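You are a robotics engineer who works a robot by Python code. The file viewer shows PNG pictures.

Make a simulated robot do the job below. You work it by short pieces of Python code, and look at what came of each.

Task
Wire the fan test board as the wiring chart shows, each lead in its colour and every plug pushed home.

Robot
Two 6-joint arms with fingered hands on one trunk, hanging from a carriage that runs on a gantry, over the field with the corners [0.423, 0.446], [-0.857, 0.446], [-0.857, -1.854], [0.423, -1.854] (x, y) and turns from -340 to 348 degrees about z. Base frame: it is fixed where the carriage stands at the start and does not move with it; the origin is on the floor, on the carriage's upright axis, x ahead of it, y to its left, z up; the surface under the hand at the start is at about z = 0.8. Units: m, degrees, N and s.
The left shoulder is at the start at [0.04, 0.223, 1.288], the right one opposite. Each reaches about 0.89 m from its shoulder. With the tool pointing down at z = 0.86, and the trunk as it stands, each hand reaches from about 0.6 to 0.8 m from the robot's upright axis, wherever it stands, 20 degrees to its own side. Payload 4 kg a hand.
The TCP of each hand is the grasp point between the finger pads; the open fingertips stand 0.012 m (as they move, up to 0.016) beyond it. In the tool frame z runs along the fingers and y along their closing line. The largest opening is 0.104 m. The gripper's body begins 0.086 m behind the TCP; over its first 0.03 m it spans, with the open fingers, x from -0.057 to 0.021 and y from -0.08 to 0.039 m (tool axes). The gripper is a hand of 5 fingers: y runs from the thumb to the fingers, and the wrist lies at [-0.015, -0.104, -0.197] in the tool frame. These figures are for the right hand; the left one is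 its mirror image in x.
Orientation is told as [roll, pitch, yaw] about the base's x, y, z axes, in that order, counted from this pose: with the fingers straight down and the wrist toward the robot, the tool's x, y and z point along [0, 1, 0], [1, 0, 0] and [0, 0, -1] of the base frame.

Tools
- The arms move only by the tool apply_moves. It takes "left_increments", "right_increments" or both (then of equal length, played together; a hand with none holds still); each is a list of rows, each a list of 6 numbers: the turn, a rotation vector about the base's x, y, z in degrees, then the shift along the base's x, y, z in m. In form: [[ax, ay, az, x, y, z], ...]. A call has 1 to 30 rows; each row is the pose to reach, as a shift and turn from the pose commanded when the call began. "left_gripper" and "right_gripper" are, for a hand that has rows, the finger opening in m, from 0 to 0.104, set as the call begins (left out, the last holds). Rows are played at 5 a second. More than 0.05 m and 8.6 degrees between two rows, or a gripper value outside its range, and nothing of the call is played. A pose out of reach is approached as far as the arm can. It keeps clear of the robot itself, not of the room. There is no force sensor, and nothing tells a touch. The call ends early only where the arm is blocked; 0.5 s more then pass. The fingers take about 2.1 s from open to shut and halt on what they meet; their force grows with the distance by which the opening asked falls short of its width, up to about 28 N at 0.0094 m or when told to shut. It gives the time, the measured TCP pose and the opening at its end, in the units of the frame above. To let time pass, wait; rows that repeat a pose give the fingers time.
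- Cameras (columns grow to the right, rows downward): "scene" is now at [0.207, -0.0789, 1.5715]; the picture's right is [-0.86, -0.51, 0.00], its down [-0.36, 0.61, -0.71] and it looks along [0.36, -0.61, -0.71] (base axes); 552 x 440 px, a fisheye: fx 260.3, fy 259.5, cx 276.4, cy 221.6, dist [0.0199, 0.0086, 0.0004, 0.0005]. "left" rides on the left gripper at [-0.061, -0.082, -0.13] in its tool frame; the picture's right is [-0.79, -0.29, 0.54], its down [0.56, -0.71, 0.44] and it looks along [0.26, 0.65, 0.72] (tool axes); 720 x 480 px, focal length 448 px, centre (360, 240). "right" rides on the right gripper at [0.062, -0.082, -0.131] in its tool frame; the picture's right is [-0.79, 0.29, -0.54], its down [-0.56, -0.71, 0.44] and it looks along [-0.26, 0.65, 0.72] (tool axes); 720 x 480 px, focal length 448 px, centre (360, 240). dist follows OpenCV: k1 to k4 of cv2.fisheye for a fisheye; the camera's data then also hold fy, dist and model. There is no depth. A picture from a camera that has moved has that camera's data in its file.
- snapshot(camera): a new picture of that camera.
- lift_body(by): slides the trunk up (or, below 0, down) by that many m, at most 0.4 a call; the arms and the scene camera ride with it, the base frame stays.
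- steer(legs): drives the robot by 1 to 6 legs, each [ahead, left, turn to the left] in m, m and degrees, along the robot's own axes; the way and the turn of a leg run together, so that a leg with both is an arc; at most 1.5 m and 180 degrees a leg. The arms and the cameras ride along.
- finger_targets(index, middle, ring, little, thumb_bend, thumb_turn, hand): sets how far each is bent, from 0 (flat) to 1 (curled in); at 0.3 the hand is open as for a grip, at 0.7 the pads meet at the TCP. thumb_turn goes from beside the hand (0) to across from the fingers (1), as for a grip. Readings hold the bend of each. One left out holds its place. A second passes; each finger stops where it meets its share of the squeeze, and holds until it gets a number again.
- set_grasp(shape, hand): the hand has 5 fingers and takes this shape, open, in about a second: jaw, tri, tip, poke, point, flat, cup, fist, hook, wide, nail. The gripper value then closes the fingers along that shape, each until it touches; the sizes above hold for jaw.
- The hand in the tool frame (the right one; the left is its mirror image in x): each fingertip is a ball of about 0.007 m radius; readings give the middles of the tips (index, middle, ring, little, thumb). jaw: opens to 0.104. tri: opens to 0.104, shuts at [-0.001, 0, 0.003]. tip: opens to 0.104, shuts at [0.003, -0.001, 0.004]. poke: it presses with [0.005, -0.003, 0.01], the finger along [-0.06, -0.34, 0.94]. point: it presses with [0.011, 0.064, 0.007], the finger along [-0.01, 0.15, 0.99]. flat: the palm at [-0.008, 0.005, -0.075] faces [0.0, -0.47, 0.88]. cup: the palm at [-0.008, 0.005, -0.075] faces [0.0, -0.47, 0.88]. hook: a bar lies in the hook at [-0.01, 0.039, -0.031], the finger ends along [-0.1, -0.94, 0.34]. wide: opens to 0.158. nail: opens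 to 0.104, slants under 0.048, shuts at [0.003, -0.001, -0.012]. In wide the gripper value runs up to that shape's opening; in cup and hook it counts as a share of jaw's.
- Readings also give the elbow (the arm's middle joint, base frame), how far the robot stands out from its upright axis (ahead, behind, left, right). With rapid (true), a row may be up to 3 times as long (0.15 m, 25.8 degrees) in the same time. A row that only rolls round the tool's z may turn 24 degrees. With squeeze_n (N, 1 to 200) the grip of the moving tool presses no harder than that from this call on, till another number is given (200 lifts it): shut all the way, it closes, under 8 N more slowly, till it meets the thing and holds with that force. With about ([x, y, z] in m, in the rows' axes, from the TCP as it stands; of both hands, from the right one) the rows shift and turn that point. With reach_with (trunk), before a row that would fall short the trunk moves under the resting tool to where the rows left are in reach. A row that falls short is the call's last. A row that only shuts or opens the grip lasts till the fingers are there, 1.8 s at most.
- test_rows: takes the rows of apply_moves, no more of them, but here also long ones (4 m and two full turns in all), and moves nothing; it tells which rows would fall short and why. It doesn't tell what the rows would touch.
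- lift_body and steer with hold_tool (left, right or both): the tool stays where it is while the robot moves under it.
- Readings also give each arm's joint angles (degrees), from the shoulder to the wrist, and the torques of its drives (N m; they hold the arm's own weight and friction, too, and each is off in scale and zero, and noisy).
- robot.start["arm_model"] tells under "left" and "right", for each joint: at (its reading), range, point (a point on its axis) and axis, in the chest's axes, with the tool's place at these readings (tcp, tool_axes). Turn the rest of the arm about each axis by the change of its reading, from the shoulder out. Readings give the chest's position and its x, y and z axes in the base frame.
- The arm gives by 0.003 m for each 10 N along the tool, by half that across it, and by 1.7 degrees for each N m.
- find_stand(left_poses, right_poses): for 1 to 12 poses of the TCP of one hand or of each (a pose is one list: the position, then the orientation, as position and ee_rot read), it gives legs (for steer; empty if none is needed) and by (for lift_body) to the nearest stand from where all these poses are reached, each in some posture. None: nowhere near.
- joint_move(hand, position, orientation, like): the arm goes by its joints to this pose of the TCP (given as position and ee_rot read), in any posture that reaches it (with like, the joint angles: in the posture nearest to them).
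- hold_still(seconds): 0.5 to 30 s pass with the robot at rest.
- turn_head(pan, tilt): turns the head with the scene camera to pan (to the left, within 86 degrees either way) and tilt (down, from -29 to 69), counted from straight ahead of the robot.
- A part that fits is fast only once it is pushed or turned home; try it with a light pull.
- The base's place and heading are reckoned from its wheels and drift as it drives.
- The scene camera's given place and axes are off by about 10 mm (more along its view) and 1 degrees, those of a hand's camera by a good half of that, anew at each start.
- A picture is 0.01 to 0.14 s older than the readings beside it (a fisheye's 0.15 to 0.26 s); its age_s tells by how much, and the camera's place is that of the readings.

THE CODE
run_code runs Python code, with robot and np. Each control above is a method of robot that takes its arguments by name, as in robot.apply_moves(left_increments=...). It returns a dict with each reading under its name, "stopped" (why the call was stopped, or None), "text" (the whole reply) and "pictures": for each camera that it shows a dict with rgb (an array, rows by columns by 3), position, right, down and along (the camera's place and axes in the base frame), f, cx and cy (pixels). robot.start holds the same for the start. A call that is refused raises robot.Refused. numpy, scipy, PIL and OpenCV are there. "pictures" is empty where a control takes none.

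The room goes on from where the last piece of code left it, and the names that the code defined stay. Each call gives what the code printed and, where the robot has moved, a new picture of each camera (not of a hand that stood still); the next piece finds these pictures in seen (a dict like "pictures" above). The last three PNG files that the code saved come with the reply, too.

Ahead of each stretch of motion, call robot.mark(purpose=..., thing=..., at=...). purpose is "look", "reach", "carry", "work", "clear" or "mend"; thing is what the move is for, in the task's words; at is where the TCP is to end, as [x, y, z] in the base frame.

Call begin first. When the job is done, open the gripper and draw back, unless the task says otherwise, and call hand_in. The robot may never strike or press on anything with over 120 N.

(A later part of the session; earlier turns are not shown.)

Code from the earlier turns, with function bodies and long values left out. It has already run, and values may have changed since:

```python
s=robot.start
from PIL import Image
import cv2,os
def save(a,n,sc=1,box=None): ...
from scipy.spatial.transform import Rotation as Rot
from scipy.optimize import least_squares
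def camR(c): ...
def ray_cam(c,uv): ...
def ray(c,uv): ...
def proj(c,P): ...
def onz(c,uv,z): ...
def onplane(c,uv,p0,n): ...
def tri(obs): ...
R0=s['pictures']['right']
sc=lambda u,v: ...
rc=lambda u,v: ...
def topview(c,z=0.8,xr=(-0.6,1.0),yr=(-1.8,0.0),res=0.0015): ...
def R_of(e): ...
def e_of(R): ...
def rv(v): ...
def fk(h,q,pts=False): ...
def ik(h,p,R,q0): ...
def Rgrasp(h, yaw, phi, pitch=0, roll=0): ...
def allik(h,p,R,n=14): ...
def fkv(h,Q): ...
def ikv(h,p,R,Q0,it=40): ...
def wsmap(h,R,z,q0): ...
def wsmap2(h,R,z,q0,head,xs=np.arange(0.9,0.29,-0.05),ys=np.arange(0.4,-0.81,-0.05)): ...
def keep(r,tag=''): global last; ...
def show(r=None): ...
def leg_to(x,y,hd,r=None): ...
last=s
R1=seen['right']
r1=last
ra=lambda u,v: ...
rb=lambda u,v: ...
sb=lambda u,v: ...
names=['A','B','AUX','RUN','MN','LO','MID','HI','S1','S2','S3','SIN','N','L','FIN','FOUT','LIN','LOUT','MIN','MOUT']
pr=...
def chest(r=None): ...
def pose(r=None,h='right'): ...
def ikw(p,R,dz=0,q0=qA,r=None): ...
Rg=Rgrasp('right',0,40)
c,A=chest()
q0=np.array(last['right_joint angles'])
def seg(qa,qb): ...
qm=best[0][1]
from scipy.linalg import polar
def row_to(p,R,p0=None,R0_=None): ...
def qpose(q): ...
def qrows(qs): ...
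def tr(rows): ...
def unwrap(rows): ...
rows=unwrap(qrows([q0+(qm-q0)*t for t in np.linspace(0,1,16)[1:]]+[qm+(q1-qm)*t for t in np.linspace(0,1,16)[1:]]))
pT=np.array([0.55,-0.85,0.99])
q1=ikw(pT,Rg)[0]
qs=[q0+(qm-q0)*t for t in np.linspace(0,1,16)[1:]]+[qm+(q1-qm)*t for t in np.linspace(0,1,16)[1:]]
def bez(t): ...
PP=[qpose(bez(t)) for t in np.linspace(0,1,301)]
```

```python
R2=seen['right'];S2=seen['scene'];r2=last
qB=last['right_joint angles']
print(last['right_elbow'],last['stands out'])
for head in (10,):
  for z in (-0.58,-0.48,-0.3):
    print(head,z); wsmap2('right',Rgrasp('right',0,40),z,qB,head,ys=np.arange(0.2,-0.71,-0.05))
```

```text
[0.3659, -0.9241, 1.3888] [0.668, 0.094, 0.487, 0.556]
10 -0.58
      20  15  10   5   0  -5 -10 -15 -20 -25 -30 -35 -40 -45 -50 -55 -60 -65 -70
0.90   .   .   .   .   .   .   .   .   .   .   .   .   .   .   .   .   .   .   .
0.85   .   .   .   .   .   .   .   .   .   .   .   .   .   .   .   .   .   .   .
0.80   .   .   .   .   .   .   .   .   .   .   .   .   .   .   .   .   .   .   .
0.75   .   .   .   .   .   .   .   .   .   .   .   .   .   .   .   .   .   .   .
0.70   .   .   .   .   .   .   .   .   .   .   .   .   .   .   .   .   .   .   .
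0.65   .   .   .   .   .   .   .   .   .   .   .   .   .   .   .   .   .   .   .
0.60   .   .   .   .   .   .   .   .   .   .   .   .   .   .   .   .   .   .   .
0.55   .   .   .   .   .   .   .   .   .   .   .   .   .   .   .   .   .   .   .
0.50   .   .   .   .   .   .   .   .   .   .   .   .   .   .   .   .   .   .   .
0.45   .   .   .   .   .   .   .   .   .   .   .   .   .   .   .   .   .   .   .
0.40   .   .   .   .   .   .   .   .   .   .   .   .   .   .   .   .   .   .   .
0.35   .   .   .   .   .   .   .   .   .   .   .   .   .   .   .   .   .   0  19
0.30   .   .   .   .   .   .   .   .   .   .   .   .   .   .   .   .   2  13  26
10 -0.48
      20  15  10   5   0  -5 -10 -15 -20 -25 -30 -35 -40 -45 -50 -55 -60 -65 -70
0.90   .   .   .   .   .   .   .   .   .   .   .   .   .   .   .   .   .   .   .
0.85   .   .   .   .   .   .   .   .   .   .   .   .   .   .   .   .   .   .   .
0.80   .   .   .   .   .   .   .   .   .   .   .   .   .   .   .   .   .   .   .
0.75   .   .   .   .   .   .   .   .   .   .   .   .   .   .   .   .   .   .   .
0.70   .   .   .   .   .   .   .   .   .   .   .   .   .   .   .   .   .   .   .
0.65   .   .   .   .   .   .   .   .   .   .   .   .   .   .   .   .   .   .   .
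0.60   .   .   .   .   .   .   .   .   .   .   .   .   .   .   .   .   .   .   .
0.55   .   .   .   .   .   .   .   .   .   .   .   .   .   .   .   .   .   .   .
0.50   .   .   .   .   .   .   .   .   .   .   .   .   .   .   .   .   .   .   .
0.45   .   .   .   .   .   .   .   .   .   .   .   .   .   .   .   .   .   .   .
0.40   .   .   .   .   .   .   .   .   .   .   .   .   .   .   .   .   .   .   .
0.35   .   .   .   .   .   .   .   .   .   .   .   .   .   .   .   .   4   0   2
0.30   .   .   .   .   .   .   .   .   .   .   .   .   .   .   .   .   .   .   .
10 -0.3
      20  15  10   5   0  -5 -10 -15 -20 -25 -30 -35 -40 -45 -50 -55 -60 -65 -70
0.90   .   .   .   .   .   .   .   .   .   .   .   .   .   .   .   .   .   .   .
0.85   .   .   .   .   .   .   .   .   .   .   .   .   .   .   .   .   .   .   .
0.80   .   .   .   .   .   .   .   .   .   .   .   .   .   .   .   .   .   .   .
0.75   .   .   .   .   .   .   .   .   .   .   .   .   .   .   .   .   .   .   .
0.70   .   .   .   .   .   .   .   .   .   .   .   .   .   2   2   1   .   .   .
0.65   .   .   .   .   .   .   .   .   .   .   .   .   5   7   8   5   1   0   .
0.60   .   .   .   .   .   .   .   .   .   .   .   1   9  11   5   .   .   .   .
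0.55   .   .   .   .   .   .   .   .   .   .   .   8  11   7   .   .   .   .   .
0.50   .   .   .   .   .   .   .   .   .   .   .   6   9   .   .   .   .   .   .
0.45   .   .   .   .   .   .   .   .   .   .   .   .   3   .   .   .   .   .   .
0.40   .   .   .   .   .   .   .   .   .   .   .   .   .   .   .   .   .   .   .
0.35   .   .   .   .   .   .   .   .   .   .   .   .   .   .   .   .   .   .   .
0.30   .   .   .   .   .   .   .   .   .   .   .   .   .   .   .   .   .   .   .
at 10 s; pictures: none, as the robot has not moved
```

```python
def detJ(Q):
    pp,RR,P,Ax=fkv('right',np.atleast_2d(np.array(Q,float)))
    J=np.concatenate([np.cross(Ax,pp[:,None]-P),0.2*Ax],2)
    return np.linalg.det(J),np.linalg.svd(J,compute_uv=False)[:,-1]
qB=np.array(qB)
print(detJ([q0,qB,q1]))
T=np.linspace(0,1,21)[:,None]
Q=qB+(q1-qB)*T; d,sv=detJ(Q); p,R,P,_=fkv('right',Q); c,A=chest()
print(np.c_[T,d*1e3,sv,p@A.T+c,P[:,4]@A.T+c])
print(detJ([bez(t) for t in np.linspace(0,1,21)])[0]*1e3)
for p_ in ([0.55,-0.85,0.99],[0.6,-0.85,0.9],[0.5,-0.95,1.05]):
    print(p_)
    for sol in allik('right',A.T@(np.array(p_)-c),A.T@Rg,30): print(np.round(sol[0]),round(sol[1]),detJ(sol[0])[0]*1e3)
```

```text
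(array([-0.    ,  0.0001, -0.0001]), array([0.0195, 0.06  , 0.0789]))
[[ 0.      0.1049  0.06    0.5499 -0.8499  0.9897  0.4117 -0.7454  1.1312]
 [ 0.05    0.1005  0.058   0.5624 -0.868   1.0115  0.415  -0.7606  1.1409]
 [ 0.1     0.0949  0.055   0.5699 -0.8886  1.0323  0.4166 -0.7752  1.1492]
 [ 0.15    0.0879  0.0511  0.5722 -0.9106  1.0507  0.4167 -0.7892  1.156 ]
 [ 0.2     0.0796  0.0463  0.5697 -0.9329  1.0655  0.4155 -0.8021  1.1612]
 [ 0.25    0.0701  0.0408  0.5629 -0.9545  1.0759  0.4133 -0.8139  1.1646]
 [ 0.3     0.0594  0.0345  0.553  -0.974   1.0812  0.4104 -0.8241  1.1664]
 [ 0.35    0.0476  0.0276  0.541  -0.9903  1.0814  0.407  -0.8327  1.1665]
 [ 0.4     0.0347  0.0202  0.5284 -1.0026  1.0767  0.4035 -0.8395  1.165 ]
 [ 0.45    0.0209  0.0121  0.5163 -1.0102  1.0677  0.4    -0.8441  1.1622]
 [ 0.5     0.0063  0.0036  0.506  -1.0127  1.0556  0.397  -0.8466  1.1583]
 [ 0.55   -0.009   0.0052  0.4983 -1.0102  1.0414  0.3945 -0.8468  1.1535]
 [ 0.6    -0.0247  0.0143  0.4938 -1.0028  1.0264  0.3928 -0.8446  1.1482]
 [ 0.65   -0.0407  0.0236  0.4927 -0.991   1.0119  0.3919 -0.8401  1.1426]
 [ 0.7    -0.0568  0.0328  0.495  -0.9757  0.9991  0.392  -0.8331  1.1372]
 [ 0.75   -0.0728  0.0418  0.5004 -0.9575  0.9887  0.3932 -0.8237  1.1324]
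 [ 0.8    -0.0883  0.0505  0.5081 -0.9373  0.9814  0.3953 -0.8121  1.1285]
 [ 0.85   -0.1031  0.0587  0.5176 -0.9159  0.9775  0.3983 -0.7983  1.1258]
 [ 0.9    -0.1171  0.0664  0.5279 -0.8938  0.9769  0.4021 -0.7826  1.1248]
 [ 0.95   -0.1298  0.0732  0.5383 -0.8715  0.9796  0.4065 -0.765   1.1258]
 [ 1.     -0.1411  0.0789  0.548  -0.8492  0.9851  0.4114 -0.7459  1.129 ]]
[-0.0342 -0.0194 -0.0047  0.0093  0.022   0.0328  0.0412  0.0468  0.0491  0.0479  0.0428  0.0338  0.0209  0.0042 -0.0157 -0.0383 -0.0625 -0.0868 -0.1095
 -0.1284 -0.1411]
[0.55, -0.85, 0.99]
[ -57.  133.    0.  135.   28.  -81. -140.] 9 [0.1048]
[  0.  11.   0. 123. -33. -94. 105.] 21 [-0.1406]
[0.6, -0.85, 0.9]
[  2.   9.   0. 103. -36. -78. 115.] 32 [-0.2336]
[0.5, -0.95, 1.05]
at 10 s; pictures: none, as the robot has not moved
```

```python
pT=np.array([0.585,-0.83,0.91]); q1=ikw(pT,Rg)[0]; print(q1,ikw(pT,Rg,q0=qB))
HP=np.array([[0.011,0.065,0.01],[0,-0.068,0.01],[0.062,-0.082,-0.131],[-0.058,0.02,-0.05],[-0.015,-0.104,-0.197]])
Q=qB+(q1-qB)*T; p,R,P,_=fkv('right',Q)
W=(p[:,None]+np.einsum('nij,kj->nki',R,HP))@A.T+c
print(np.c_[T,p@A.T+c,W[:,:,0].max(1),W[:,:,2].min(1),P[:,2]@A.T+c])
```

```text
[  1.   5.   0. 107. -39. -79. 112.] (array([ -66.,  147.,    0.,  122.,   32.,  -70., -125.]), 0.053, 0)
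[[ 0.      0.5499 -0.8499  0.9897  0.5647  0.9821  0.366  -0.9238  1.3922]
 [ 0.05    0.5665 -0.8706  1.0114  0.5856  0.9933  0.3413 -0.953   1.3852]
 [ 0.1     0.5771 -0.8945  1.032   0.6044  0.9987  0.3154 -0.9789  1.3741]
 [ 0.15    0.5817 -0.9206  1.0499  0.6119  1.0071  0.2889 -1.0011  1.3587]
 [ 0.2     0.5806 -0.9472  1.0636  0.608   1.0172  0.2625 -1.0193  1.3394]
 [ 0.25    0.5746 -0.973   1.0719  0.5942  1.016   0.2368 -1.0333  1.3165]
 [ 0.3     0.565  -0.9965  1.0744  0.5725  1.0122  0.2124 -1.0428  1.2904]
 [ 0.35    0.5532 -1.0163  1.0708  0.5694  1.0063  0.19   -1.0475  1.2615]
 [ 0.4     0.5406 -1.0312  1.0615  0.5706  0.999   0.1699 -1.0476  1.2306]
 [ 0.45    0.5289 -1.0407  1.0474  0.5674  0.9908  0.1525 -1.0429  1.1982]
 [ 0.5     0.5191 -1.0441  1.0296  0.5656  0.9821  0.1382 -1.0334  1.1651]
 [ 0.55    0.5123 -1.0415  1.0095  0.5681  0.9734  0.1272 -1.0193  1.1319]
 [ 0.6     0.5091 -1.0331  0.9885  0.5714  0.9648  0.1194 -1.0008  1.0995]
 [ 0.65    0.5098 -1.0192  0.968   0.5752  0.9565  0.115  -0.9781  1.0686]
 [ 0.7     0.5142 -1.0006  0.9492  0.5793  0.9274  0.1137 -0.9515  1.0399]
 [ 0.75    0.5221 -0.978   0.9332  0.5835  0.9031  0.1154 -0.9215  1.0141]
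 [ 0.8     0.5328 -0.952   0.9207  0.5876  0.8868  0.1198 -0.8883  0.9917]
 [ 0.85    0.5456 -0.9234  0.9123  0.5918  0.8792  0.1264 -0.8526  0.9733]
 [ 0.9     0.5598 -0.8927  0.9083  0.5959  0.8803  0.1348 -0.8148  0.9595]
 [ 0.95    0.5744 -0.8604  0.9087  0.6001  0.8897  0.1444 -0.7754  0.9503]
 [ 1.      0.5888 -0.827   0.9135  0.6043  0.9062  0.1547 -0.735   0.9463]]
at 10 s; pictures: none, as the robot has not moved
```

```python
robot.mark(purpose='reach',thing='green lead plug',at=pT.tolist())
try:
    keep(robot.joint_move(hand='right',position=pT.tolist(),orientation=e_of(Rg).tolist(),like=q1.tolist())); show()
except robot.Refused as e: print('refused',e)
```

```text
t 15.6 pos [0.586, -0.8295, 0.9104] rot [40.4, 0.2, -89.8] w 0.104 q [0.4, 5.2, 0.0, 106.9, -39.2, -79.1, 112.6] base [0.0339, -0.4994, 9.6] chest [0.0364, -0.4987, 1.2887]
at 16 s; pictures: scene, right
```

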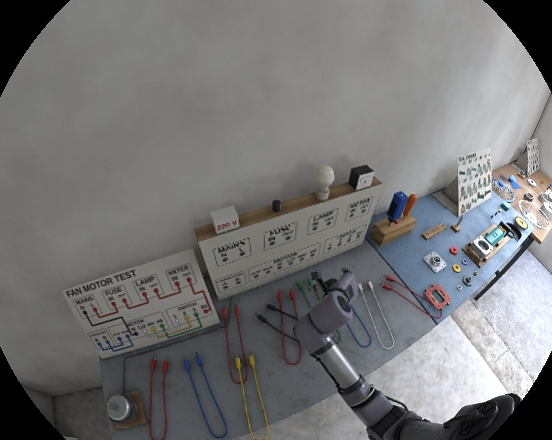

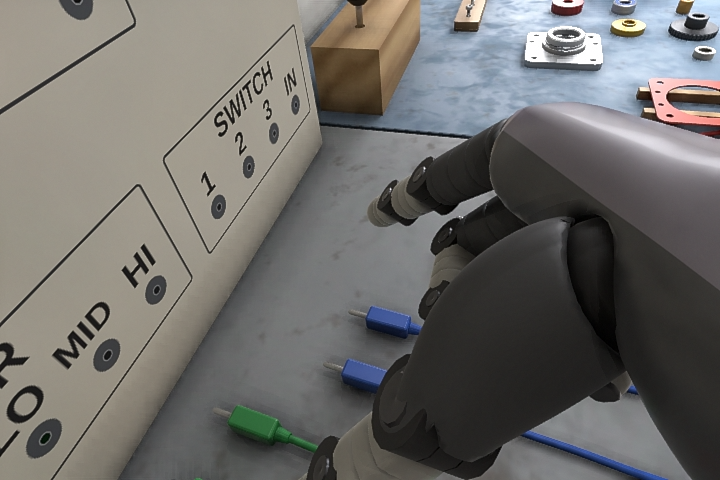

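```python
R3=seen['right'];S3=seen['scene'];r3=last
save(R3['rgb'],'a.png',4,(0,60,340,480))
save(R3['rgb'],'b.png',6,(200,280,440,480))
save(S3['rgb'],'c.png',8,(270,230,410,380))
for Rr,rr in ((R0,s),(R1,r1),(R2,r2),(R3,r3)):
    p,R=pose(rr); print(R.T@(Rr['position']-p), (R.T@camR(Rr)).T.ravel())
```

```text
[ 0.0609 -0.0844 -0.1329] [-0.7882  0.2892 -0.5434 -0.5591 -0.7054  0.4356 -0.2573  0.6471  0.7176]
[ 0.0604 -0.083  -0.1326] [-0.7885  0.2884 -0.5432 -0.5587 -0.7051  0.4367 -0.2571  0.6478  0.7171]
[ 0.0611 -0.0804 -0.1312] [-0.7886  0.2916 -0.5416 -0.5593 -0.7062  0.4342 -0.2558  0.6452  0.7199]
[ 0.0617 -0.0799 -0.1307] [-0.787   0.2882 -0.5453 -0.5599 -0.7048  0.4355 -0.2588  0.6482  0.7162]
at 16 s; pictures: a.png, b.png, c.png
```

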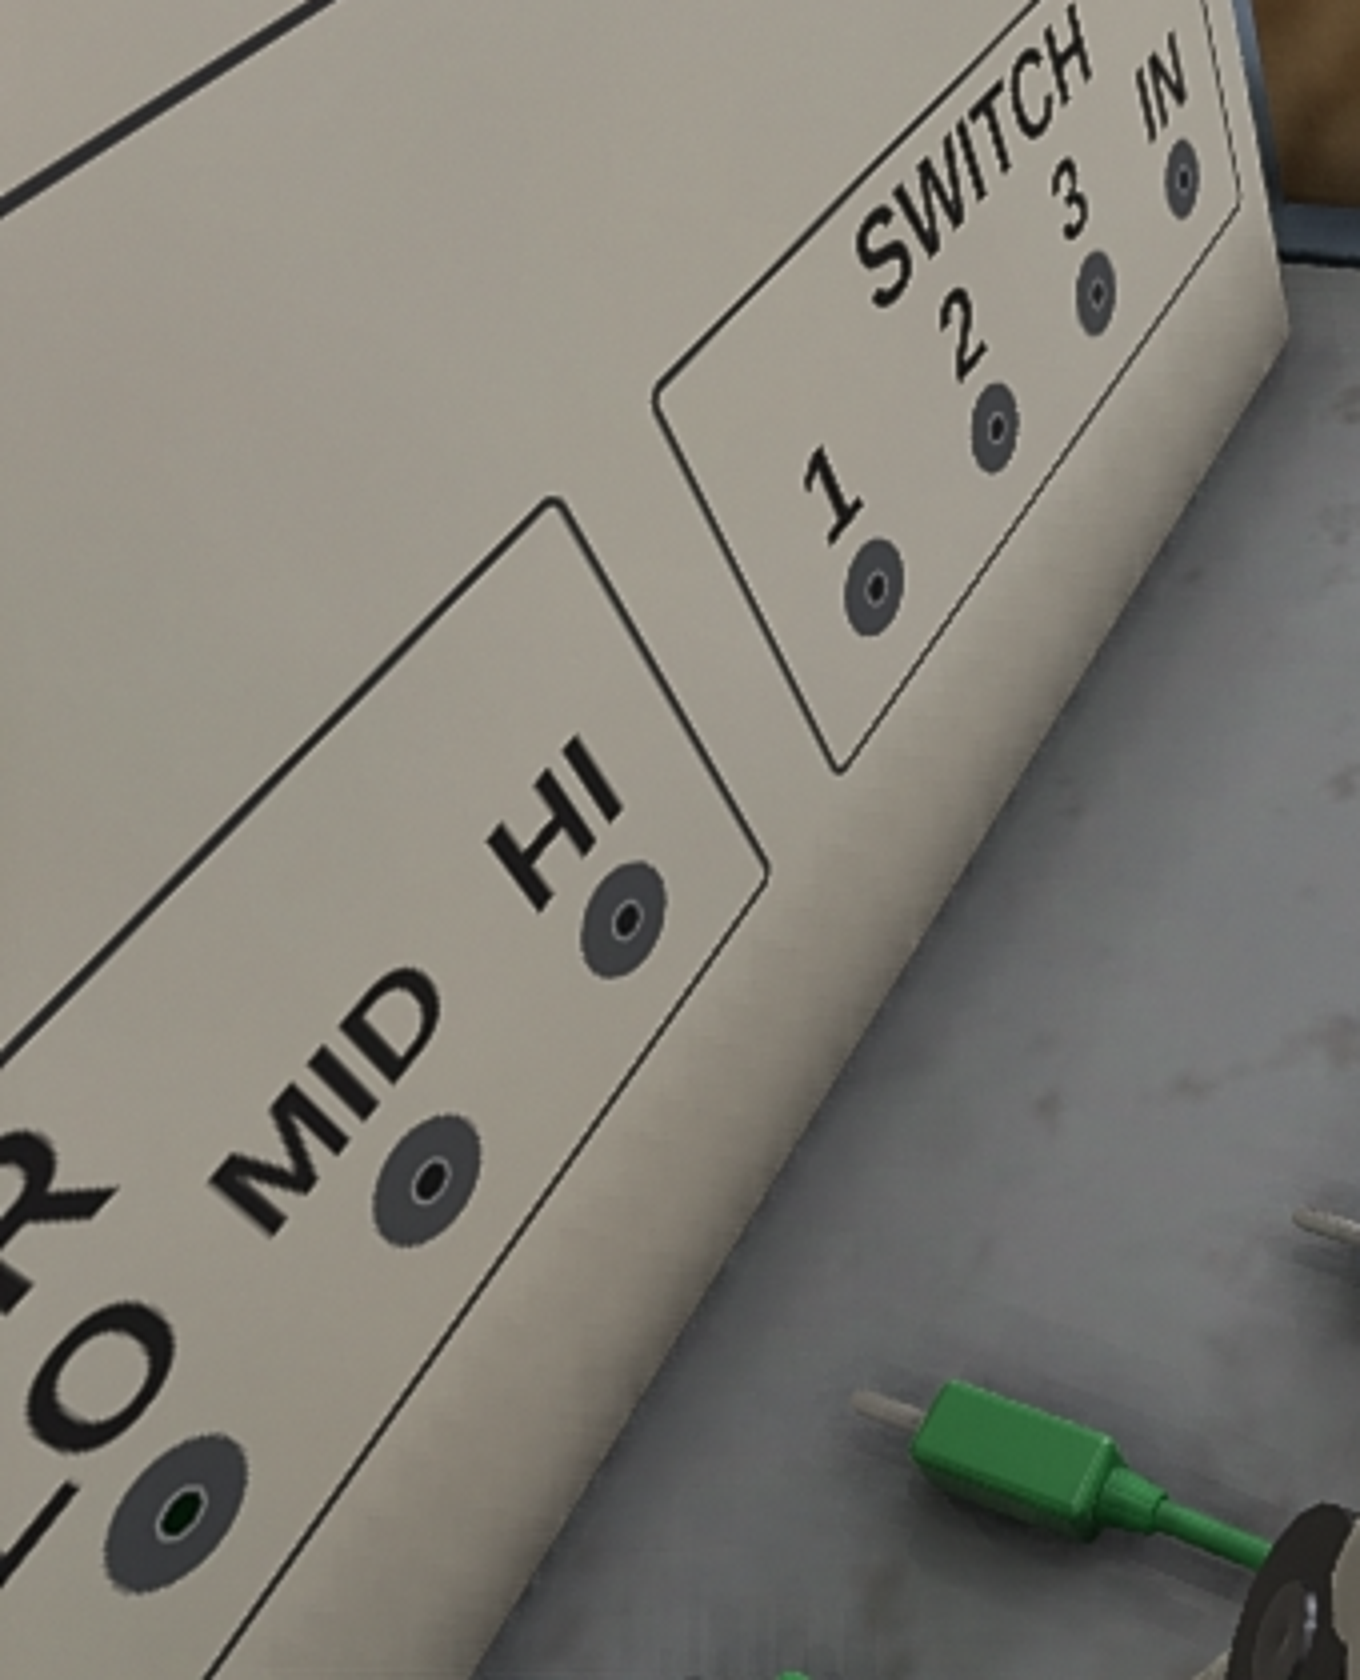

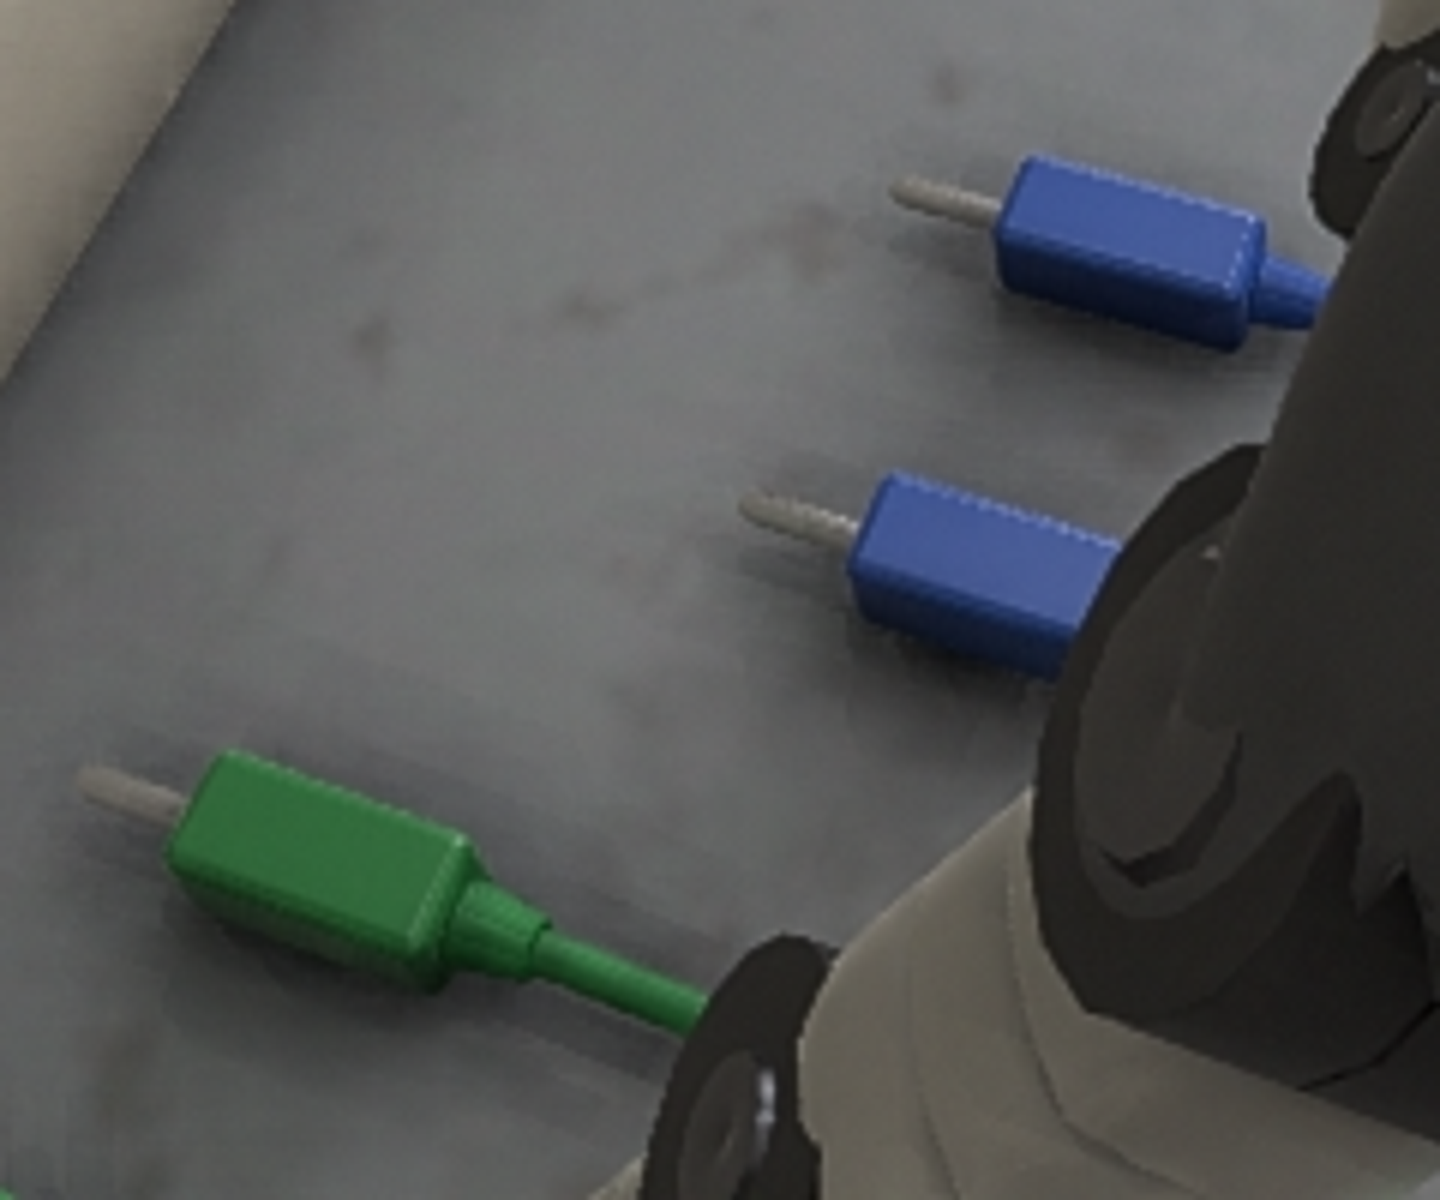

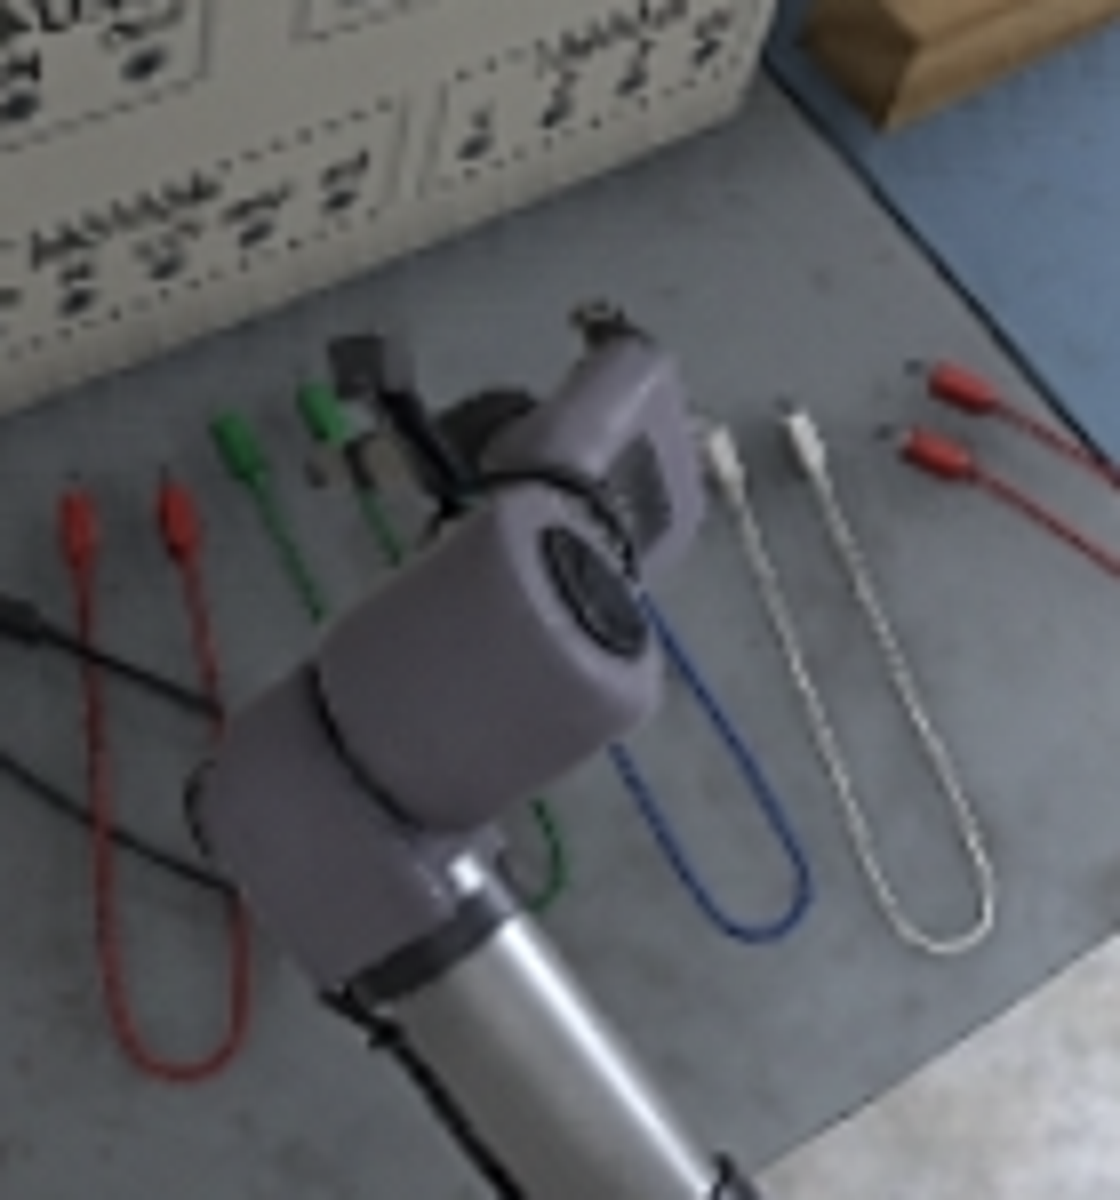

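```python
def rect(c,p0,e1,e2,half,res,rgb=None):
    g=np.arange(-half,half+1e-9,res); U,V=np.meshgrid(g,g)
    P=p0+U.ravel()[:,None]*e1+V.ravel()[:,None]*e2
    uv=proj(c,P).astype(np.float32)
    im=cv2.remap((c['rgb'] if rgb is None else rgb).astype(np.float32),uv[:,0].reshape(U.shape),uv[:,1].reshape(U.shape),cv2.INTER_LINEAR,borderValue=(-1000,)*3)
    return im,U,V
EY=np.array([0,-1.,0]);EZ=np.array([0,0,-1.]);EX=np.array([1.,0,0])
def find_disc(c,uv,xb=0.724,rad=0.008,search=0.004):
    p=onplane(c,uv,[xb,0,0],EX)[0]
    if search>0:
        im,U,V=rect(c,p,EY,EZ,0.011+search,0.0005); g=im.mean(2)
        gg=np.arange(-0.011,0.011+1e-9,0.0005); rr=np.hypot(*np.meshgrid(gg,gg))
        m=cv2.matchTemplate(np.clip(g,0,255).astype(np.float32),(rr>rad).astype(np.float32),cv2.TM_CCOEFF_NORMED)
        j,i=np.unravel_index(m.argmax(),m.shape)
        p=p+EY*(i*0.0005-search)+EZ*(j*0.0005-search)
    for it in range(6):
        im,U,V=rect(c,p,EY,EZ,0.013,0.0002); g=im.mean(2); r=np.hypot(U,V)
        if g[r<0.0108].min()<0: return None
        bg=np.median(g[(r>rad+0.0018)&(r<rad+0.003)]); fg=np.median(g[(r>0.0042)&(r<rad-0.002)])
        if bg-fg<25: return None
        w=np.clip((bg-g)/(bg-fg)*1.2-0.1,0,1); w[r<rad-0.003]=1; w[r>rad+0.0022]=0
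        p=p+EY*(w*U).sum()/w.sum()+EZ*(w*V).sum()/w.sum()
    area=np.sqrt(w.sum()*0.0002**2/np.pi)
    # roundness: spread of the radius over 12 sectors
    ang=((np.arctan2(V,U)+np.pi)/(2*np.pi)*12).astype(int)%12
    rs=np.sqrt(np.bincount(ang.ravel(),w.ravel(),12)*12*0.0002**2/np.pi)
    ins=im[(r>0.0042)&(r<rad-0.002)]; sat=np.abs(ins-ins.mean(1,keepdims=True)).max(1).mean()
    return proj(c,p)[0],area,rs.std(),sat,ins.mean(1).std()
man={'R0':{'A':rc(1148,1032),'B':rc(1220,1083),'AUX':(419,288)},
'R1':{n:ra(*v) for n,v in pr.items() if v},
'R2':{'MID':(102,437),'HI':(142,376),'S1':(196,294),'S2':(224,253),'S3':(247,218),'SIN':(268,188),'LOUT':(77,177),'MIN':(175,90),'MOUT':(213,56)},
'R3':{'LO':(44,438),'MID':(106,355),'HI':(155,290),'S1':(218,206),'S2':(248,166),'S3':(273,133),'SIN':(295,104)}}
VIEWS=[]
for nm,c_,r_,st in (('R0',R0,s,0),('R1',R1,r1,1),('R2',R2,r2,1),('R3',R3,r3,1)):
    ob={}
    for n,uv in man[nm].items():
        d=find_disc(c_,uv); print(nm,n,d and (np.round(d[0],2),np.round(np.array(d[1:3])*1e3,2),np.round(d[3:],1)),d and onplane(c_,d[0],[0.724,0,0],EX)[0])
        if d: ob[n]=d[0]
    VIEWS.append(dict(name=nm,cam=c_,r=r_,stand=st,obs=ob))
```

```text
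R0 A (array([376.67, 257.77]), array([7.93, 0.22]), array([2.1, 4.1], dtype=float32)) [ 0.724  -0.5474  0.8618]
R0 B (array([394.46, 270.46]), array([7.99, 0.24]), array([1.6, 4.4], dtype=float32)) [ 0.724  -0.5908  0.8614]
R0 AUX (array([418.54, 287.59]), array([7.95, 0.21]), array([2.3, 4.5], dtype=float32)) [ 0.724  -0.6515  0.8611]
R1 A (array([174.45, 146.81]), array([7.88, 0.24]), array([1.6, 2.6], dtype=float32)) [ 0.724  -0.5428  0.8648]
R1 B (array([196.08, 166.22]), array([8.02, 0.22]), array([1.6, 2.4], dtype=float32)) [ 0.724  -0.5861  0.8645]
R1 AUX (array([225.73, 192.87]), array([7.98, 0.21]), array([1.4, 3.1], dtype=float32)) [ 0.724  -0.6467  0.864 ]
R1 RUN (array([245.48, 210.54]), array([7.93, 0.19]), array([1.4, 2.9], dtype=float32)) [ 0.724  -0.6879  0.8637]
R1 MN (array([264.98, 228.06]), array([8.06, 0.23]), array([1.1, 2.6], dtype=float32)) [ 0.724  -0.7293  0.8634]
R1 LO (array([284.06, 245.19]), array([7.98, 0.21]), array([1.5, 2.9], dtype=float32)) [ 0.724  -0.7706  0.8631]
R1 MID (array([302.96, 262.13]), array([7.99, 0.22]), array([1.8, 2.8], dtype=float32)) [ 0.724  -0.8121  0.8628]
R1 HI (array([321.39, 278.7 ]), array([7.95, 0.21]), array([1.8, 3.4], dtype=float32)) [ 0.724  -0.8533  0.8624]
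R1 S1 (array([351.93, 306.06]), array([8.07, 0.22]), array([1.5, 3.4], dtype=float32)) [ 0.724  -0.9229  0.862 ]
R1 S2 (array([370.5 , 322.76]), array([7.88, 0.21]), array([1.5, 3.9], dtype=float32)) [ 0.724  -0.9664  0.8616]
R1 S3 (array([388.74, 339.12]), array([7.92, 0.18]), array([1.6, 4.5], dtype=float32)) [ 0.724  -1.0097  0.8613]
R1 N (array([211.45,  98.67]), array([8.11, 0.16]), array([0.6, 2. ], dtype=float32)) [ 0.724  -0.5637  1.0004]
R1 L (array([240.18, 125.4 ]), array([8.14, 0.17]), array([0.8, 2.1], dtype=float32)) [ 0.724  -0.6143  1.0001]
R1 FIN (array([289.91, 171.75]), array([8.06, 0.19]), array([0.8, 2.5], dtype=float32)) [ 0.724  -0.705   0.9994]
R1 FOUT (array([316.63, 196.65]), array([8.11, 0.2 ]), array([0.7, 1.9], dtype=float32)) [ 0.724  -0.7554  0.9991]
R1 LIN (array([363.3 , 240.13]), array([8.12, 0.17]), array([0.6, 2.5], dtype=float32)) [ 0.724  -0.8463  0.9984]
R1 LOUT (array([388.38, 263.46]), array([7.97, 0.18]), array([0.8, 2.1], dtype=float32)) [ 0.724  -0.8968  0.9981]
R2 MID (array([101.77, 436.82]), array([8.28, 0.17]), array([1.1, 0.9], dtype=float32)) [ 0.724  -0.8172  0.8563]
R2 HI (array([142.37, 375.93]), array([8.32, 0.2 ]), array([1.2, 1.2], dtype=float32)) [ 0.724  -0.8598  0.8564]
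R2 S1 (array([196.69, 294.49]), array([8.32, 0.19]), array([1.4, 1.6], dtype=float32)) [ 0.724  -0.9315  0.8565]
R2 S2 (array([223.88, 253.73]), array([8.27, 0.17]), array([1.4, 2.3], dtype=float32)) [ 0.724  -0.9761  0.8566]
R2 S3 (array([247.33, 218.53]), array([8.26, 0.16]), array([1.3, 2.6], dtype=float32)) [ 0.724  -1.0207  0.8568]
R2 SIN (array([267.73, 187.88]), array([8.24, 0.16]), array([0.8, 2. ], dtype=float32)) [ 0.724  -1.0654  0.8569]
R2 LOUT (array([ 76.88, 177.05]), array([8.41, 0.16]), array([1.9, 0.5], dtype=float32)) [ 0.724  -0.9037  0.996 ]
R2 MIN (array([174.75,  90.3 ]), array([8.47, 0.17]), array([2.3, 1. ], dtype=float32)) [ 0.724  -0.9975  0.9962]
R2 MOUT (array([213.9 ,  55.66]), array([8.45, 0.15]), array([1.6, 1.7], dtype=float32)) [ 0.724  -1.0498  0.9963]
R3 LO (array([ 44.18, 437.71]), array([8.35, 0.16]), array([1.8, 0.8], dtype=float32)) [ 0.724  -0.7758  0.8586]
R3 MID (array([106.74, 354.61]), array([8.34, 0.16]), array([1.4, 0.6], dtype=float32)) [ 0.724  -0.8186  0.8586]
R3 HI (array([155.72, 289.51]), array([8.38, 0.18]), array([1.7, 0.9], dtype=float32)) [ 0.724  -0.8613  0.8586]
R3 S1 (array([218.25, 206.43]), array([8.37, 0.2 ]), array([2.1, 1.4], dtype=float32)) [ 0.724  -0.9335  0.8586]
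R3 S2 (array([248.29, 166.55]), array([8.29, 0.17]), array([1.7, 2.8], dtype=float32)) [ 0.724  -0.9784  0.8585]
R3 S3 (array([273.57, 132.94]), array([8.35, 0.18]), array([1.4, 3.2], dtype=float32)) [ 0.724  -1.0234  0.8585]
R3 SIN (array([295.11, 104.37]), array([8.33, 0.18]), array([1.3, 4. ], dtype=float32)) [ 0.724  -1.0685  0.8585]
at 16 s; pictures: none, as the robot has not moved
```

```python
y_init={'A':-0.543,'B':-0.586,'AUX':-0.647,'RUN':-0.688,'MN':-0.729,'LO':-0.771,'MID':-0.812,'HI':-0.853,'S1':-0.923,'S2':-0.966,'S3':-1.01,'SIN':-1.053,'N':-0.564,'L':-0.614,'FIN':-0.705,'FOUT':-0.755,'LIN':-0.846,'LOUT':-0.897,'MIN':-0.988,'MOUT':-1.038}
CAM0_p=np.array([0.062,-0.082,-0.131]); CAM0_R=polar(np.array([[-0.7882,0.2892,-0.5434],[-0.5591,-0.7054,0.4356],[-0.2573,0.6471,0.7176]]).T)[0]
def mkcam(c,p,R):
    d=dict(c); d['position']=p; d['right'],d['down'],d['along']=R.T; return d
def rvr(v): return Rot.from_rotvec(v).as_matrix()
def toolpose(v,src):
    if src=='tcp': return pose(v['r'])
    Rc=polar(camR(v['cam']))[0]; R=Rc@CAM0_R.T; return v['cam']['position']-R@CAM0_p,R
def BA(views,src,sp=0.0008,sr=0.15,verbose=True):
    nv=len(views); stands=sorted({v['stand'] for v in views}-{1})
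    def unpack(x):
        he=x[:6]; b=x[6:11]; ys=x[11:31]; st={1:np.zeros(3)}
        for i,k in enumerate(stands): st[k]=x[31+3*i:34+3*i]
        return he,b,ys,st,x[31+3*len(stands):].reshape(nv,6)
    TP=[toolpose(v,src) for v in views]
    def socks(b,ys): return {n:np.array([b[0]-(ys[i]+0.8)*b[1],ys[i],(b[2] if i<12 else b[3])+(ys[i]+0.8)*b[4]]) for i,n in enumerate(names)}
    def cams(he,st,nz):
        out=[]
        for v,(p,R),n in zip(views,TP,nz):
            o=st[v['stand']]; Rz=rvr([0,0,o[2]]); c0=np.array([0.7,-0.8,0])
            p=Rz@(p-c0)+c0+[o[0],o[1],0]+n[:3]; R=rvr(n[3:])@Rz@R
            out.append(mkcam(v['cam'],p+R@(CAM0_p+he[:3]),R@rvr(he[3:])@CAM0_R))
        return out
    def f(x):
        he,b,ys,st,nz=unpack(x); S=socks(b,ys); res=[]
        for v,c in zip(views,cams(he,st,nz)):
            ks=list(v['obs'])
            if ks: res.append(((proj(c,[S[k] for k in ks])-np.array([v['obs'][k] for k in ks]))/0.15).ravel())
        res+=[he[:3]/0.005,he[3:]/np.radians(0.6),nz[:,:3].ravel()/sp,nz[:,3:].ravel()/np.radians(sr),[b[4]/0.001,b[1]/0.02]]
        for k in stands: res.append(st[k]/[0.01,0.01,0.01])
        return np.concatenate(res)
    x0=np.r_[np.zeros(6),0.724,0,0.862,0.998,0,[y_init[n] for n in names],np.zeros(3*len(stands)+6*nv)]
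    r=least_squares(f,x0,x_scale=0.001,loss='soft_l1',f_scale=3)
    he,b,ys,st,nz=unpack(r.x); cov=np.linalg.pinv(r.jac.T@r.jac); sd=np.sqrt(np.diag(cov))
    if verbose:
        print(src,'cost',round(r.cost,1),'he mm',he[:3]*1e3,'deg',np.degrees(he[3:]),'sd',sd[:3]*1e3,np.degrees(sd[3:6]))
        print(' board',b,'sd',sd[6:11]); print(' ys',ys); print(' d',np.diff(ys)*1e3); print(' st',st); print(np.c_[nz[:,:3]*1e3,np.degrees(nz[:,3:])])
    return dict(he=he,b=b,S=socks(b,ys),st=st,cams=cams(he,st,nz),nz=nz)
for src in ('tcp','cam'): B=BA(VIEWS,src)
```

```text
tcp cost 2.1 he mm [ 1.8746 -1.235   0.8663] deg [ 0.0748 -0.2872  0.1102] sd [2.0076 1.8051 4.5509] [0.2015 0.1575 0.3105]
 board [ 0.7174 -0.0023  0.8669  1.0014  0.0001] sd [0.0021 0.0067 0.0047 0.0046 0.001 ]
 ys [-0.546  -0.5889 -0.6488 -0.6896 -0.7306 -0.7713 -0.8123 -0.8531 -0.922  -0.9649 -1.0078 -1.0507 -0.5659 -0.616  -0.7056 -0.7555 -0.8454 -0.8952 -0.985
 -1.035 ]
 d [-42.8325 -59.9575 -40.7569 -40.9841 -40.7724 -40.9527 -40.8424 -68.9059 -42.8121 -42.8977 -42.9114 484.7369 -50.034  -89.6778 -49.8179 -89.9053 -49.8469
 -89.7563 -50.0128]
 st {1: array([0., 0., 0.]), 0: array([ 0.0005, -0.0007,  0.0005])}
[[ 0.0034 -0.0044  0.0299 -0.0136 -0.0089  0.0018]
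 [-0.0599  0.0262  0.0139 -0.0298 -0.0144  0.0008]
 [ 0.6576  0.4371 -0.0055  0.1014 -0.042   0.0477]
 [-0.5951 -0.46   -0.0382 -0.0785  0.0187 -0.044 ]]
cam cost 1.4 he mm [ 2.4204 -1.9993  1.3944] deg [ 0.0583 -0.3045  0.0791] sd [2.0151 1.808  4.5724] [0.2009 0.1575 0.3092]
 board [ 0.7185 -0.0015  0.8654  1.0004  0.0001] sd [0.0021 0.0067 0.0047 0.0046 0.001 ]
 ys [-0.5459 -0.589  -0.6492 -0.6902 -0.7314 -0.7724 -0.8135 -0.8545 -0.9238 -0.9668 -1.0099 -1.053  -0.5659 -0.6162 -0.7063 -0.7564 -0.8468 -0.8969 -0.9871
 -1.0374]
 d [-43.0521 -60.2641 -40.9532 -41.1867 -41.0134 -41.1142 -41.0271 -69.2306 -43.0205 -43.1105 -43.1282 487.13   -50.2975 -90.1455 -50.0751 -90.3649 -50.1094
 -90.2374 -50.2784]
 st {1: array([0., 0., 0.]), 0: array([0.0016, 0.0011, 0.0006])}
[[ 0.01    0.0072  0.0178 -0.0069 -0.0076  0.0068]
 [-0.0559 -0.01   -0.0462 -0.0478  0.0136  0.0364]
 [ 0.4273 -0.1491  0.1061  0.0369 -0.0431 -0.0685]
 [-0.3795  0.1519 -0.0776 -0.0176  0.0166  0.0196]]
at 16 s; pictures: none, as the robot has not moved
```

```python
B=BA(VIEWS,'cam',verbose=False); c3=B['cams'][3]; xb=B['b'][0]
z4=lambda u,v:(u/4-.375,60+v/4-.375)
print('bottom edge',onplane(c3,[z4(1288,335),z4(1000,800),z4(720,1275),z4(470,1675)],[xb,0,0],EX))
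z6=lambda u,v:(200+u/6-5/12,280+v/6-5/12)
for z in (0.813,):
    P=onz(c3,[z6(228,750),z6(475,838),z6(415,958),z6(165,858)],z); print(P,np.linalg.norm(P-np.roll(P,1,0),axis=1))
    print(onz(c3,[z6(440,995)],0.80),onz(c3,[z6(78,778),z6(545,950)],0.8065))
    P=onz(c3,[z6(1028,155),z6(1267,217),z6(1235,290),z6(995,225)],z); print(P,np.linalg.norm(P-np.roll(P,1,0),axis=1))
    print(onz(c3,[z6(1245,352),z6(1000,288)],0.80),onz(c3,[z6(890,187)],0.8065))
def overlay(c,box,scl,polys=(),pts=(),name='a.png',gain=1.0):
    x0,y0,x1,y1=[int(v) for v in box]
    im=np.array(Image.fromarray(np.clip(c['rgb']*gain,0,255).astype(np.uint8)).crop((x0,y0,x1,y1)).resize(((x1-x0)*scl,(y1-y0)*scl),Image.BICUBIC))
    f=lambda uv:np.round(((np.array(uv)-[x0,y0]+.5)*scl-.5)*16).astype(np.int32)
    for uv,col,closed in polys: cv2.polylines(im,[f(uv)],closed,col,1,cv2.LINE_AA,4)
    for uv,col in pts:
        for u in np.atleast_2d(uv): cv2.circle(im,tuple(int(k) for k in f(u)),2*16,col,-1,cv2.LINE_AA,4)
    if name: Image.fromarray(im).save(name)
    return im
def ball(c,P,r):
    d=P-c['position'];d/=np.linalg.norm(d);a=np.cross(d,[0.3,.5,.8]);a/=np.linalg.norm(a);b=np.cross(d,a);t=np.linspace(0,2*np.pi,40)
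    return proj(c,P+r*(np.cos(t)[:,None]*a+np.sin(t)[:,None]*b))
def toolcam(c,he): return mkcam(c,CAM0_p+he[:3],rvr(he[3:])@CAM0_R)
tc=toolcam(R0,B['he']); tc0=toolcam(R0,np.zeros(6))
overlay(R0,(340,150,520,300),8,[(ball(tc,np.array(t),.007),(255,0,0),True) for t in s['right_fingertips']]+[(ball(tc0,np.array(t),.007),(0,255,0),True) for t in s['right_fingertips']],gain=1.5)
```

```text
bottom edge [[ 0.7185 -1.0901  0.8019]
 [ 0.7185 -0.9324  0.8033]
 [ 0.7185 -0.834   0.8009]
 [ 0.7185 -0.7742  0.8023]]
[[ 0.6684 -0.8244  0.813 ]
 [ 0.6422 -0.8228  0.813 ]
 [ 0.643  -0.8117  0.813 ]
 [ 0.6693 -0.8137  0.813 ]] [0.0107 0.0263 0.0112 0.0264]
[[ 0.6444 -0.8128  0.8   ]] [[ 0.6847 -0.8202  0.8065]
 [ 0.6343 -0.8172  0.8065]]
[[ 0.6141 -0.9065  0.813 ]
 [ 0.5875 -0.9047  0.813 ]
 [ 0.5887 -0.8952  0.813 ]
 [ 0.615  -0.8971  0.813 ]] [0.0095 0.0267 0.0095 0.0264]
[[ 0.5881 -0.8961  0.8   ]
 [ 0.6157 -0.8975  0.8   ]] [[ 0.6295 -0.9032  0.8065]]
at 16 s; pictures: a.png
```

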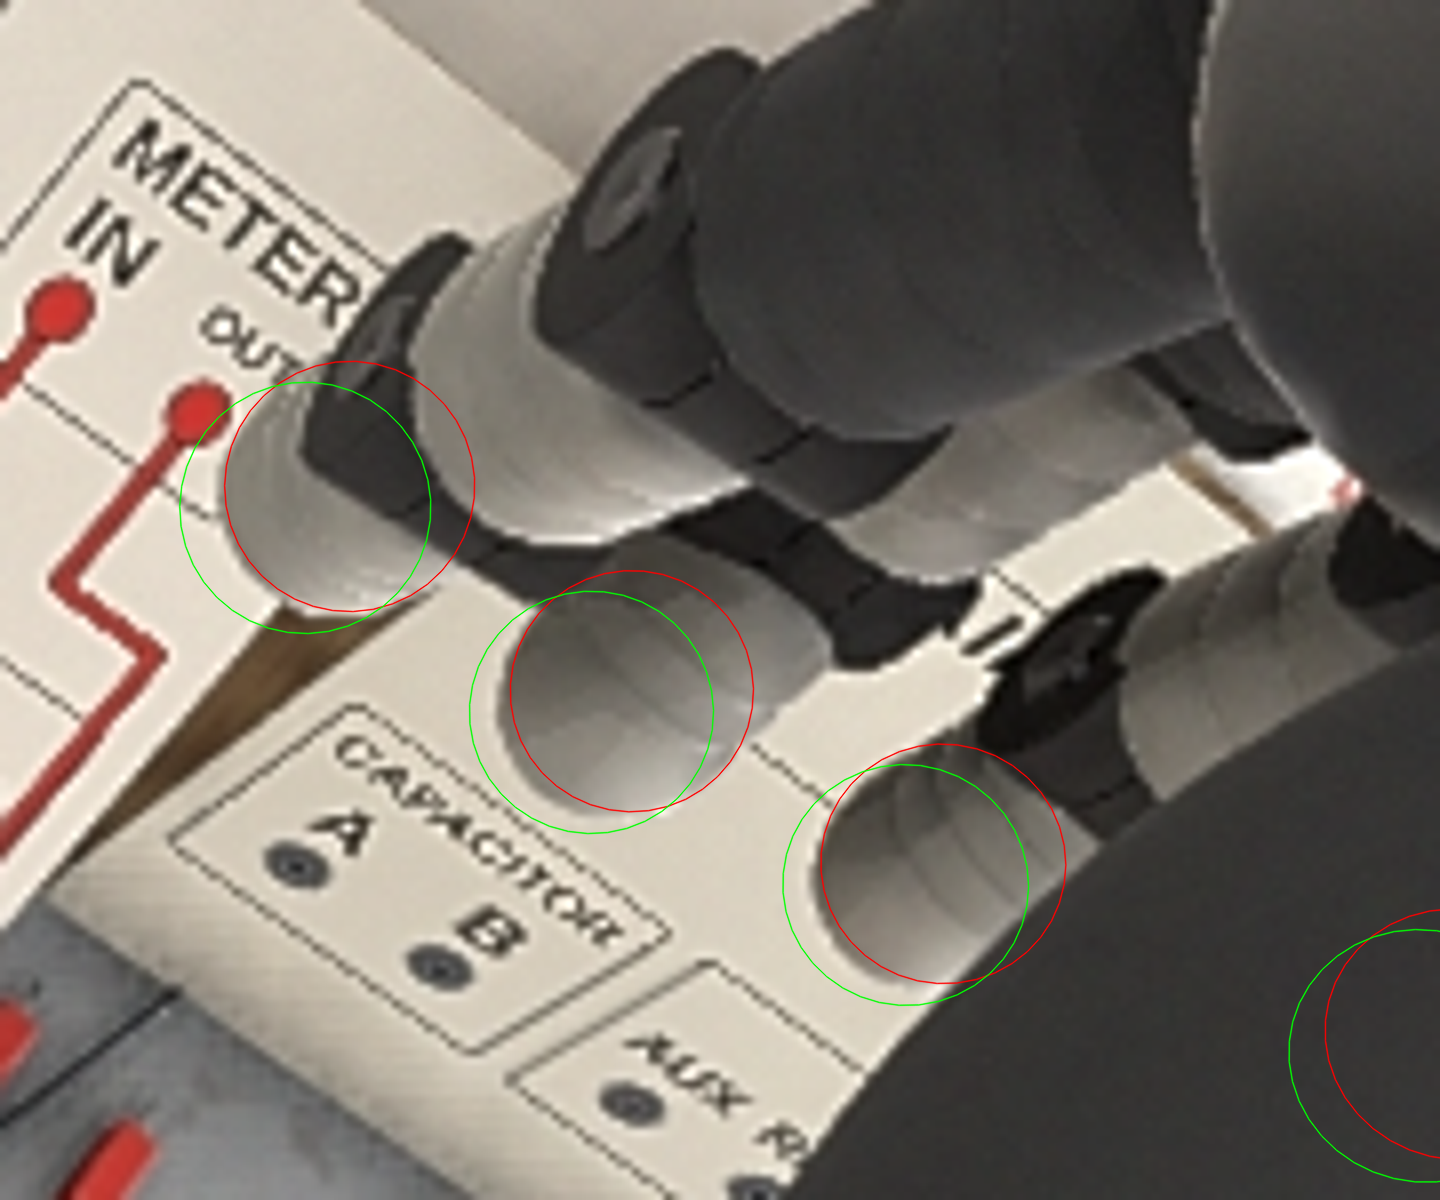

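```python
XB=0.7185; ZT=0.8008
B=BA(VIEWS,'cam',verbose=False); HE=B['he'].copy()
ysf=np.array([B['S'][n][1] for n in names]); k=0.470/(ysf[12]-ysf[19]); yc=(ysf[12]+ysf[19])/2
print(k,(ysf-yc)*k*1e3)
SOCK={n:np.array([XB,yc+(ysf[i]-yc)*k,0.8657 if i<12 else 0.8657+(B['b'][3]-B['b'][2])*k]) for i,n in enumerate(names)}
def pnp(c,P,uv,w=None,sp=0.002,sr=0.25):
    R0_=polar(camR(c))[0]; p0=c['position']; P=np.array(P); uv=np.array(uv); w=np.full(len(P),0.2) if w is None else np.array(w)
    def f(x): return np.r_[((proj(mkcam(c,p0+x[:3],rvr(x[3:])@R0_),P)-uv)/w[:,None]).ravel(),x[:3]/sp,x[3:]/np.radians(sr)]
    r=least_squares(f,np.zeros(6),x_scale=1e-3,loss='soft_l1',f_scale=2)
    cc=mkcam(c,p0+r.x[:3],rvr(r.x[3:])@R0_)
    return cc,r.x,np.linalg.norm(proj(cc,P)-uv,axis=1),np.linalg.inv(r.jac.T@r.jac)
KEY=[]
for v,c_ in zip(VIEWS,B['cams']):
    cc,x,e,_=pnp(c_,[SOCK[n] for n in v['obs']],list(v['obs'].values()),sp=0.001,sr=0.1); print(v['name'],x[:3]*1e3,np.degrees(x[3:]),e.max()); KEY.append(cc)
def ortho(c,res=0.0005,xoff=0.0003):
    ys=np.arange(-0.50,-1.11,-res); zs=np.arange(1.11,0.795,-res); Y,Z=np.meshgrid(ys,zs)
    P=np.stack([np.full(Y.size,XB+xoff),Y.ravel(),Z.ravel()],1); uv=proj(c,P).astype(np.float32)
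    uv[((P-c['position'])@c['along'])<0.02]=-10
    return cv2.remap(c['rgb'],uv[:,0].reshape(Y.shape),uv[:,1].reshape(Y.shape),cv2.INTER_CUBIC)
save(np.vstack([ortho(KEY[1]),ortho(KEY[2])]),'a.png'); save(ortho(KEY[3]),'b.png')
```

```text
0.9968011494269275 [ 254.9069  211.9925  151.9212  111.099    70.044    29.1618  -11.8209  -52.7167 -121.7259 -164.6088 -207.5815 -250.5717  235.      184.8633   95.0062
   45.0913  -44.9846  -94.9337 -184.8824 -235.    ]
R0 [-0.0135 -0.3017 -0.0364] [-0.0294  0.0047 -0.0168] 0.10810324518518571
R1 [ 1.0988 -0.4159 -1.526 ] [-0.0222 -0.0092  0.061 ] 0.09269097204020235
R2 [ 0.6073 -0.3342 -0.5565] [-0.0065 -0.001   0.0726] 0.051609498020725494
R3 [ 0.4719 -0.3414 -0.3578] [-0.0149 -0.0045  0.0721] 0.039000737268756844
at 16 s; pictures: a.png, b.png
```

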